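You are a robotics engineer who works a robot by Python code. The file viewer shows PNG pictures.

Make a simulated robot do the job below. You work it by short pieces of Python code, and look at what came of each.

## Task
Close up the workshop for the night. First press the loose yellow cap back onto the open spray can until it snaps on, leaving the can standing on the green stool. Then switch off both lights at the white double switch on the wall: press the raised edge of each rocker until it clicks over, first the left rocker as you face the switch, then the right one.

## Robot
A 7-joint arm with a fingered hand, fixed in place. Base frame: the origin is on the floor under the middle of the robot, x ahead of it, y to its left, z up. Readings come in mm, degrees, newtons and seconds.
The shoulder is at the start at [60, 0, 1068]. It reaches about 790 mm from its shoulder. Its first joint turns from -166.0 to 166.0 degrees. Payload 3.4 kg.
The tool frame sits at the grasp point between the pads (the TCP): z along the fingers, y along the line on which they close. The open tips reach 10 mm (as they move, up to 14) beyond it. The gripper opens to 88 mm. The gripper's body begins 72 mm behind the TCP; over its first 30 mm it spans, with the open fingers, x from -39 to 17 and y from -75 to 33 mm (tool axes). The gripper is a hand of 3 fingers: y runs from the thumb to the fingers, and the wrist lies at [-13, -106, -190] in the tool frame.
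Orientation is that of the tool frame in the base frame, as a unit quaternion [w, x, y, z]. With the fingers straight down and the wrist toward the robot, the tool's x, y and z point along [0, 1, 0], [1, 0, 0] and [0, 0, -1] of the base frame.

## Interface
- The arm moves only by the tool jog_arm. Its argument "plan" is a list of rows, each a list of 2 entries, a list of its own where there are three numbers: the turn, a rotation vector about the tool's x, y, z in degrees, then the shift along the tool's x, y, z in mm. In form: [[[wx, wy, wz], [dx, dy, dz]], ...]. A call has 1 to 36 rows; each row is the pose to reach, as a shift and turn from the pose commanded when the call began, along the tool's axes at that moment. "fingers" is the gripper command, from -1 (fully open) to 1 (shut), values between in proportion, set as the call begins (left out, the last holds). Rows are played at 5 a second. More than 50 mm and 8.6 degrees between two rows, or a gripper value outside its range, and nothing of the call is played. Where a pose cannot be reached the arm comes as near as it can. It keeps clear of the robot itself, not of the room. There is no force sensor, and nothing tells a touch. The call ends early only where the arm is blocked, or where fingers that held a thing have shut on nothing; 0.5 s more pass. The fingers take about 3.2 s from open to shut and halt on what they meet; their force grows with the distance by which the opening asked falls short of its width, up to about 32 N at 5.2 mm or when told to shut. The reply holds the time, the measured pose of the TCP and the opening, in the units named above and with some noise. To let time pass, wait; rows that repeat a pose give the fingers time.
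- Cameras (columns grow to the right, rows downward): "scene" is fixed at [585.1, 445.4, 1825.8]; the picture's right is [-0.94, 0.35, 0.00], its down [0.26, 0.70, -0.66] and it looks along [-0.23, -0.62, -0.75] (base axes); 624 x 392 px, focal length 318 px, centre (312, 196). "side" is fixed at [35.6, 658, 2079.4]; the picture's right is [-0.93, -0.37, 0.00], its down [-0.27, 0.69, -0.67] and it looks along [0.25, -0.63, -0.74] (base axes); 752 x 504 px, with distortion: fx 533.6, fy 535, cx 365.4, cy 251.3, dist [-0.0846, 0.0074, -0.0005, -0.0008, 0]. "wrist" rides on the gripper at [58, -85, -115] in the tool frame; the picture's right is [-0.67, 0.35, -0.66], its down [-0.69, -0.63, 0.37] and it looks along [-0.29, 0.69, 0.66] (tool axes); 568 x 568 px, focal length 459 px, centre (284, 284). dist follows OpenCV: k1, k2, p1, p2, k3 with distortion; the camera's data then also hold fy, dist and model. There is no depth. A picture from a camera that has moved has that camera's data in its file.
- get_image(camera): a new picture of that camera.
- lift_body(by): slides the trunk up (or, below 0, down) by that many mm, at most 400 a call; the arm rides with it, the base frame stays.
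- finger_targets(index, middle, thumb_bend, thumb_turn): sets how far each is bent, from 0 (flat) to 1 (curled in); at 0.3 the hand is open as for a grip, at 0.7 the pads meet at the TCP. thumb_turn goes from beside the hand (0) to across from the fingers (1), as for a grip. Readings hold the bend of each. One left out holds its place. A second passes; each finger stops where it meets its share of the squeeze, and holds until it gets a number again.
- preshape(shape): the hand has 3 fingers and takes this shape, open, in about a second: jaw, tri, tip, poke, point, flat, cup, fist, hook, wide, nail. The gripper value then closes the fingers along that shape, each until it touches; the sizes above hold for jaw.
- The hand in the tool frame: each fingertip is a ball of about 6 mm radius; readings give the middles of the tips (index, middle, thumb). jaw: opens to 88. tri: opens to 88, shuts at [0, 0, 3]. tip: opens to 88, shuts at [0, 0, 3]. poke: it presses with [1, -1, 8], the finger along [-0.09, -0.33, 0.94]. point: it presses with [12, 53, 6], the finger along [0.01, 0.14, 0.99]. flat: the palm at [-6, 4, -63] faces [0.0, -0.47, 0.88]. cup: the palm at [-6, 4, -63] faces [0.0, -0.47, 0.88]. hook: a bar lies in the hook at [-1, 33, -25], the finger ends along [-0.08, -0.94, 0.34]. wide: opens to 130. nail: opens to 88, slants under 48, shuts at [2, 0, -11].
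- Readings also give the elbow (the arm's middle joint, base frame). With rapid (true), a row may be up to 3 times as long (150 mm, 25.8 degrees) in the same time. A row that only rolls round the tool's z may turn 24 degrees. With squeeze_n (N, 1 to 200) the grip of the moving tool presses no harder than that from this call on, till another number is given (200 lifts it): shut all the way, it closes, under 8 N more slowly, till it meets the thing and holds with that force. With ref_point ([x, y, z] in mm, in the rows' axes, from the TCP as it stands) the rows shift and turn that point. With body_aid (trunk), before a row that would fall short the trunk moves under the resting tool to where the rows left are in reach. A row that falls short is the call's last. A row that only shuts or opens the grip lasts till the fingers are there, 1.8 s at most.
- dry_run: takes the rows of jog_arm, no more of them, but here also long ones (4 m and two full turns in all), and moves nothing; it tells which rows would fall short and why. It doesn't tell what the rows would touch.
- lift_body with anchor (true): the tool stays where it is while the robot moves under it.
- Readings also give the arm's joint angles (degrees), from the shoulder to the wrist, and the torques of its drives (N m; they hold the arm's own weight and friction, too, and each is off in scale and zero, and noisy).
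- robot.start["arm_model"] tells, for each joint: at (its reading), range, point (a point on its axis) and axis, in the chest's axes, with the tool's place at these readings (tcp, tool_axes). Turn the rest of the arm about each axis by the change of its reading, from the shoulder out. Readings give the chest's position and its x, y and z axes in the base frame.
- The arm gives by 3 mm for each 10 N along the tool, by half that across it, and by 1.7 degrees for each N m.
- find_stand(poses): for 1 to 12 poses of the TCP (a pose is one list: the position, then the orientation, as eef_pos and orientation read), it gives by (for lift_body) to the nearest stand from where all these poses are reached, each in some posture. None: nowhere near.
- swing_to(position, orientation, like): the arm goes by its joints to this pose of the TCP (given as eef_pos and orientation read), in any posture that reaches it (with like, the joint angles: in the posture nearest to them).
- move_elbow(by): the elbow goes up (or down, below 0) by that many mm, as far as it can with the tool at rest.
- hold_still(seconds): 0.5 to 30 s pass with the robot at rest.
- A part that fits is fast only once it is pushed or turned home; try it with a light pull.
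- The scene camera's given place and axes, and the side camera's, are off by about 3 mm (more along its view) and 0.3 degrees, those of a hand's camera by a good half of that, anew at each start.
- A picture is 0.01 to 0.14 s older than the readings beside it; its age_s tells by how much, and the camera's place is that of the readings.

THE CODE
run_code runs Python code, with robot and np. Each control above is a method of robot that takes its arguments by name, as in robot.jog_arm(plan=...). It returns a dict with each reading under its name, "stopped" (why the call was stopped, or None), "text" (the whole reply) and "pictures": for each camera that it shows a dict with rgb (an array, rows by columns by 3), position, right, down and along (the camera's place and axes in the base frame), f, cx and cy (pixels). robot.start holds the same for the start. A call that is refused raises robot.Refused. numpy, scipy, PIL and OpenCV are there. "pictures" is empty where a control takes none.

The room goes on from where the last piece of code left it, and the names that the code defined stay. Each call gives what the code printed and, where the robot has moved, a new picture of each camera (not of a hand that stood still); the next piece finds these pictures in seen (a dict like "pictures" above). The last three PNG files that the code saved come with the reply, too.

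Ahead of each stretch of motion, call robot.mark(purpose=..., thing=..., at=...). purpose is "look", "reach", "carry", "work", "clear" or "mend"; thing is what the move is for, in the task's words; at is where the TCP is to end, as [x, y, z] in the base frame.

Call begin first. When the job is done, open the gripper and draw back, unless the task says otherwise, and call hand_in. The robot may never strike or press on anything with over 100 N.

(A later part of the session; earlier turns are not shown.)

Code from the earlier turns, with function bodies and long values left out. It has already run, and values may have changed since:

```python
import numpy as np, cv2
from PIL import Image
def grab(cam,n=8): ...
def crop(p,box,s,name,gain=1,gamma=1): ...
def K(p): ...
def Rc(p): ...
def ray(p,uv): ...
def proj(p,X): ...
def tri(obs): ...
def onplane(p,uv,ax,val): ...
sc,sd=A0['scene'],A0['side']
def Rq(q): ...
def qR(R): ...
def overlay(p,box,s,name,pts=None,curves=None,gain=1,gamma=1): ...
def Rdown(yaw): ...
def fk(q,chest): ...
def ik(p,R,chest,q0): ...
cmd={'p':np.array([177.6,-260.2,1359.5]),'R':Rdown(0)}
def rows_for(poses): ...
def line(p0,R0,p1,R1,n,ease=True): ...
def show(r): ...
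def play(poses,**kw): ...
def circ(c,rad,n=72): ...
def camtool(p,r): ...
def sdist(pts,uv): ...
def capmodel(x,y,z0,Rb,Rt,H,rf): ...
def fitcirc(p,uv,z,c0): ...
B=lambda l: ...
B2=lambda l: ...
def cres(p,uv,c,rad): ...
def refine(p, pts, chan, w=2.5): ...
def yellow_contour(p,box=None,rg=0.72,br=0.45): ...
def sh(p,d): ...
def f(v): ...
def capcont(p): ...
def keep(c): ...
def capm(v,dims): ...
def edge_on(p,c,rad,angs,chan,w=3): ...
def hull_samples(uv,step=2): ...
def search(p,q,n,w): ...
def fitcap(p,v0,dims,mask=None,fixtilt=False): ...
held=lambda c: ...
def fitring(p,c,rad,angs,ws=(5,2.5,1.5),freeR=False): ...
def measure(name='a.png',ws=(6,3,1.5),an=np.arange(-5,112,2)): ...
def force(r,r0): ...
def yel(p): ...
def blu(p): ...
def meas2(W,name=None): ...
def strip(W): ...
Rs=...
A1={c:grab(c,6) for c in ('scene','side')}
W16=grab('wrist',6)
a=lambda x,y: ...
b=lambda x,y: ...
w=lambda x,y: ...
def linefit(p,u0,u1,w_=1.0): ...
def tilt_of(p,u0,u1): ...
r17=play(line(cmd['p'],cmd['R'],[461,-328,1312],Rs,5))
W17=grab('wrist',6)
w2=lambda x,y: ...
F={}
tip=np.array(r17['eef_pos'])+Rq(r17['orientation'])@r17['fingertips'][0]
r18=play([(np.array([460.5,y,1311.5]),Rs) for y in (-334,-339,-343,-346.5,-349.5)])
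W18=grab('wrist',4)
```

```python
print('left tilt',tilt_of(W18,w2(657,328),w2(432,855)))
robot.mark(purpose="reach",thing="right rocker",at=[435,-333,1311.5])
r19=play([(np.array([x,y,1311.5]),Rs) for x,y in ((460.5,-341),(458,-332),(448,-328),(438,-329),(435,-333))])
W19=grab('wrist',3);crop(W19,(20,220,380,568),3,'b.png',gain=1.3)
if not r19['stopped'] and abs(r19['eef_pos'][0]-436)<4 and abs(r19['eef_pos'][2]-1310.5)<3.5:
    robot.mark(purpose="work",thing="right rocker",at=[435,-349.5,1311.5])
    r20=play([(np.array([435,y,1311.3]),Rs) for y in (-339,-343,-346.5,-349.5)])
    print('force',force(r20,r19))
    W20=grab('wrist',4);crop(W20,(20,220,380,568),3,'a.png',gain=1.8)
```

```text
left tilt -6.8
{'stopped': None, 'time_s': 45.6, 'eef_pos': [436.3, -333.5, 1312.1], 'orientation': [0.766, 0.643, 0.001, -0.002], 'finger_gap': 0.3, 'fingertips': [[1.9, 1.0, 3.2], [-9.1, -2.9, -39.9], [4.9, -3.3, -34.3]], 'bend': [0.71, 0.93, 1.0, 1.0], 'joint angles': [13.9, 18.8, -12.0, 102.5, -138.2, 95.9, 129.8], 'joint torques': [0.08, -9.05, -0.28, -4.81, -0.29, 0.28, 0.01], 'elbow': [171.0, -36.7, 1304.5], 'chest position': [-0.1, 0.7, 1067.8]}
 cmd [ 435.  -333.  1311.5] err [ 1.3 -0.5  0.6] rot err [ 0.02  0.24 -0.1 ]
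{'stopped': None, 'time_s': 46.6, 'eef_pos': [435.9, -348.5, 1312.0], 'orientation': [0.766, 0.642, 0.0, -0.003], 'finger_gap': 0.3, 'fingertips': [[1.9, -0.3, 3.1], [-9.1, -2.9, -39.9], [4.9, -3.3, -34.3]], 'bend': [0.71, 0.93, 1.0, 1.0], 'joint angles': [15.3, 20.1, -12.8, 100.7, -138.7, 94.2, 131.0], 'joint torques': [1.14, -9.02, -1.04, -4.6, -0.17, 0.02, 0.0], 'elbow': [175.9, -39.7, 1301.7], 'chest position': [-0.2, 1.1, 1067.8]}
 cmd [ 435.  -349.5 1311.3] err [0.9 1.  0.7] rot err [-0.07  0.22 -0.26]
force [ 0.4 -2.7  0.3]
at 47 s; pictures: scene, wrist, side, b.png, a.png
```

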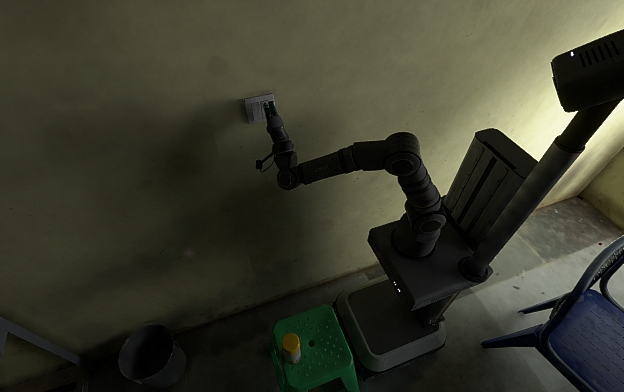

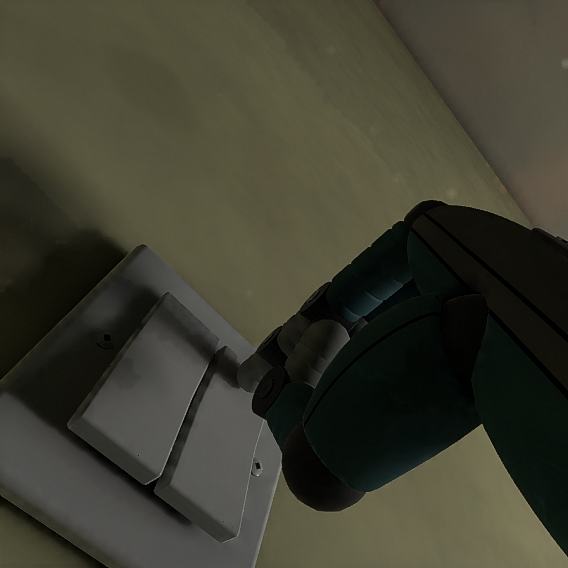

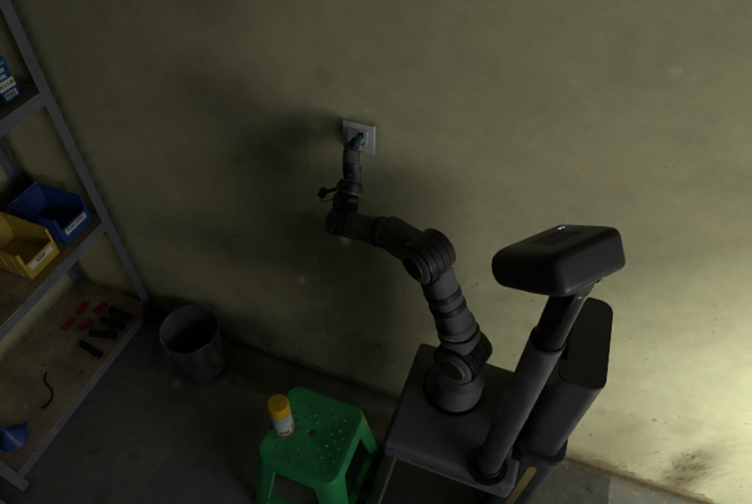

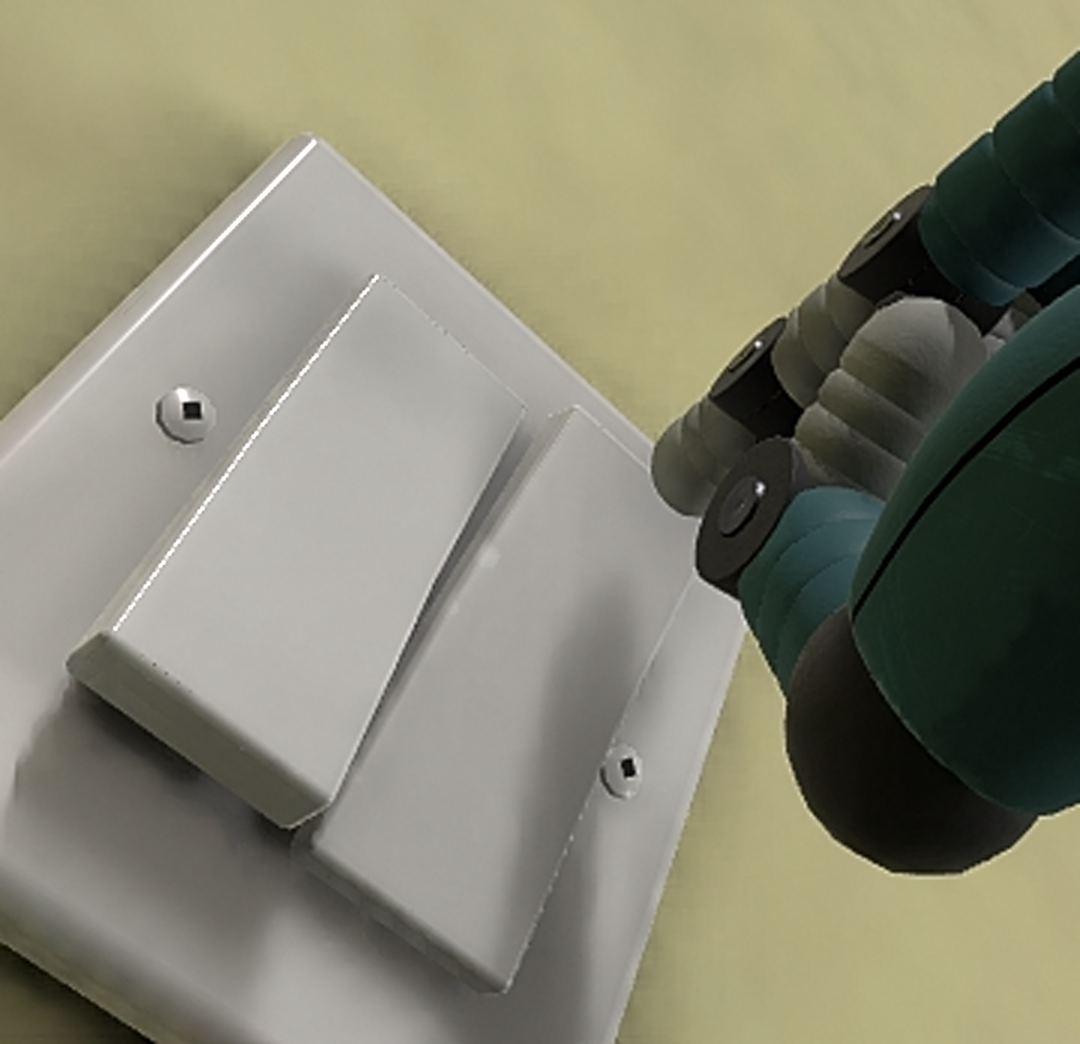

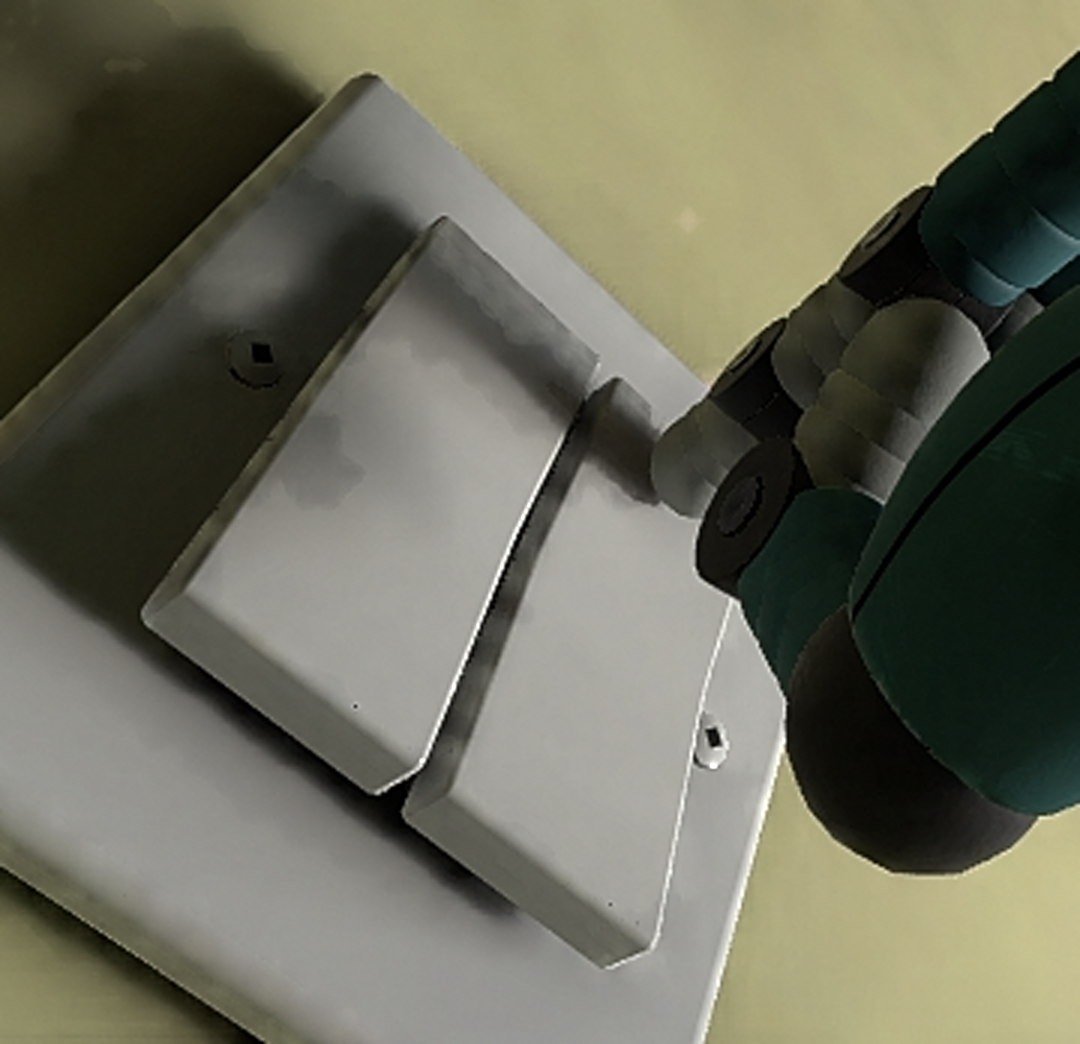

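```python
robot.mark(purpose="clear",thing="white double switch",at=[435,-220,1275])
r21=play([(np.array([435,y,z]),Rs) for y,z in ((-339,1311.3),(-316,1309),(-284,1300),(-253,1288),(-231,1279),(-220,1275))],fingers=-1)
r22=robot.preshape(shape='jaw');show(r22)
E={c:grab(c,4) for c in ('scene','side','wrist')}
crop(E['wrist'],(0,300,268,568),3,'a.png',gain=2)
Image.fromarray(np.hstack([crop(sd,(250,380,370,490),4,None),crop(A1['side'],(250,380,370,490),4,None),crop(E['side'],(250,380,370,490),4,None,gain=2)])).save('b.png')
```

```text
{'stopped': None, 'time_s': 48.3, 'eef_pos': [434.6, -218.1, 1274.6], 'orientation': [0.766, 0.643, 0.0, -0.003], 'finger_gap': 0.3, 'fingertips': [[1.7, 0.9, 3.4], [-9.1, -2.9, -39.9], [4.9, -3.3, -34.3]], 'bend': [0.71, 0.93, 1.0, 1.0], 'joint angles': [3.0, 16.1, -5.3, 113.7, -131.4, 112.3, 124.4], 'joint torques': [0.07, -8.33, -0.05, -4.32, -0.33, 0.27, 0.01], 'elbow': [163.5, -6.4, 1306.8], 'chest position': [-0.1, 0.9, 1067.8]}
 cmd [ 435. -220. 1275.] err [-0.4  1.9 -0.4] rot err [ 0.02  0.22 -0.26]
{'stopped': None, 'time_s': 49.2, 'eef_pos': [434.5, -218.4, 1274.7], 'orientation': [0.766, 0.643, 0.0, -0.003], 'finger_gap': 79.8, 'fingertips': [[5.2, 48.4, 3.1], [-9.0, 44.1, 3.2], [0.3, -46.5, 2.1]], 'bend': [0.31, 0.35, 0.33, 0.98], 'joint angles': [3.1, 16.1, -5.3, 113.7, -131.4, 112.3, 124.4], 'joint torques': [-0.08, -8.69, -0.12, -4.04, -0.38, 0.29, 0.0], 'elbow': [163.5, -6.4, 1306.8], 'chest position': [-0.1, 1.0, 1067.8]}
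 cmd [ 435. -220. 1275.] err [-0.5  1.6 -0.3] rot err [ 0.02  0.22 -0.26]
at 49 s; pictures: scene, wrist, side, a.png, b.png
```

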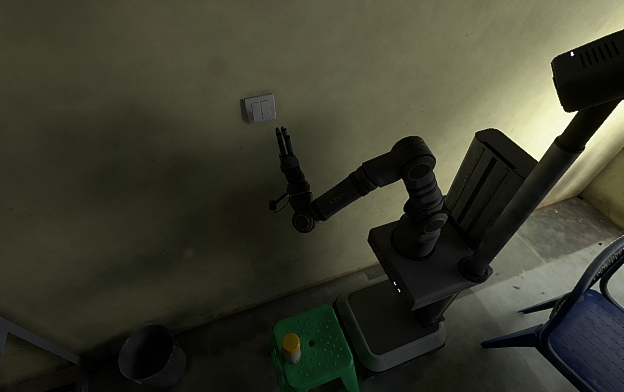

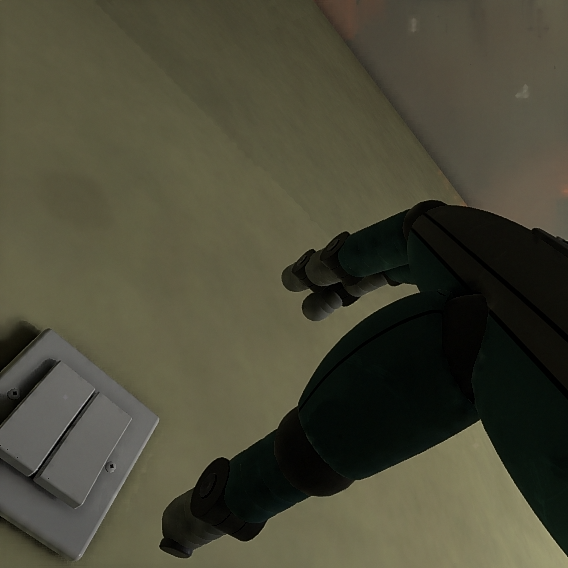

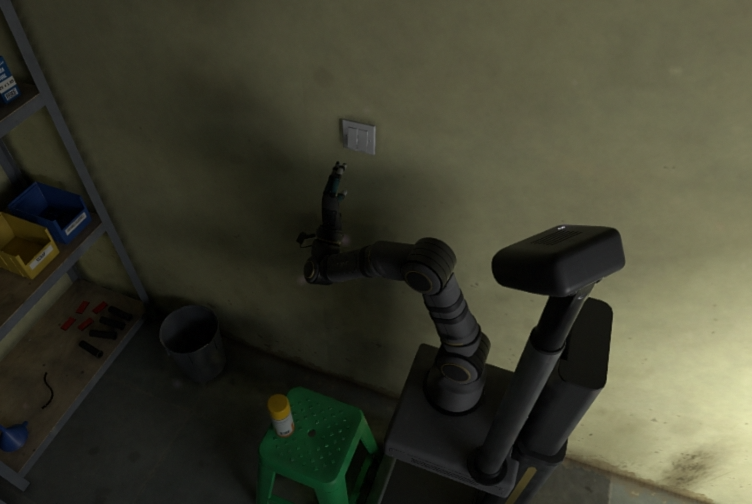

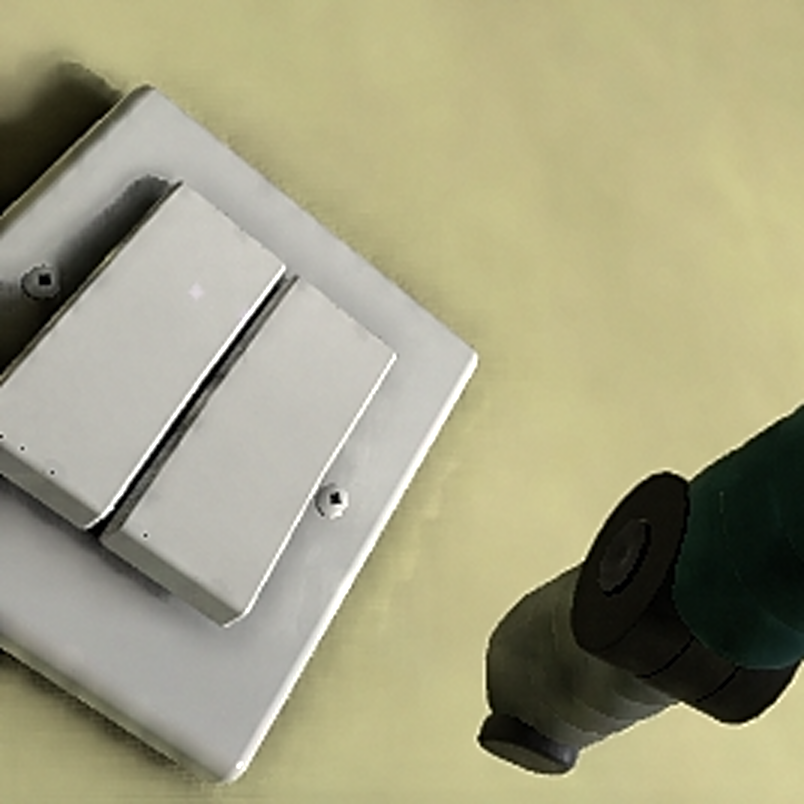

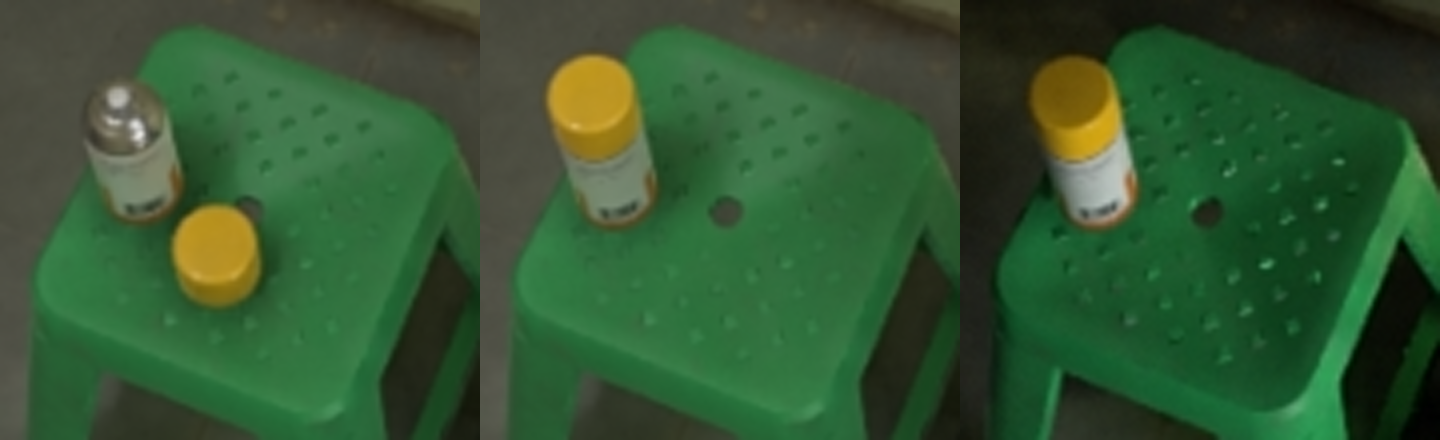

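Request:
hand_in()

```text
Handed in.
```

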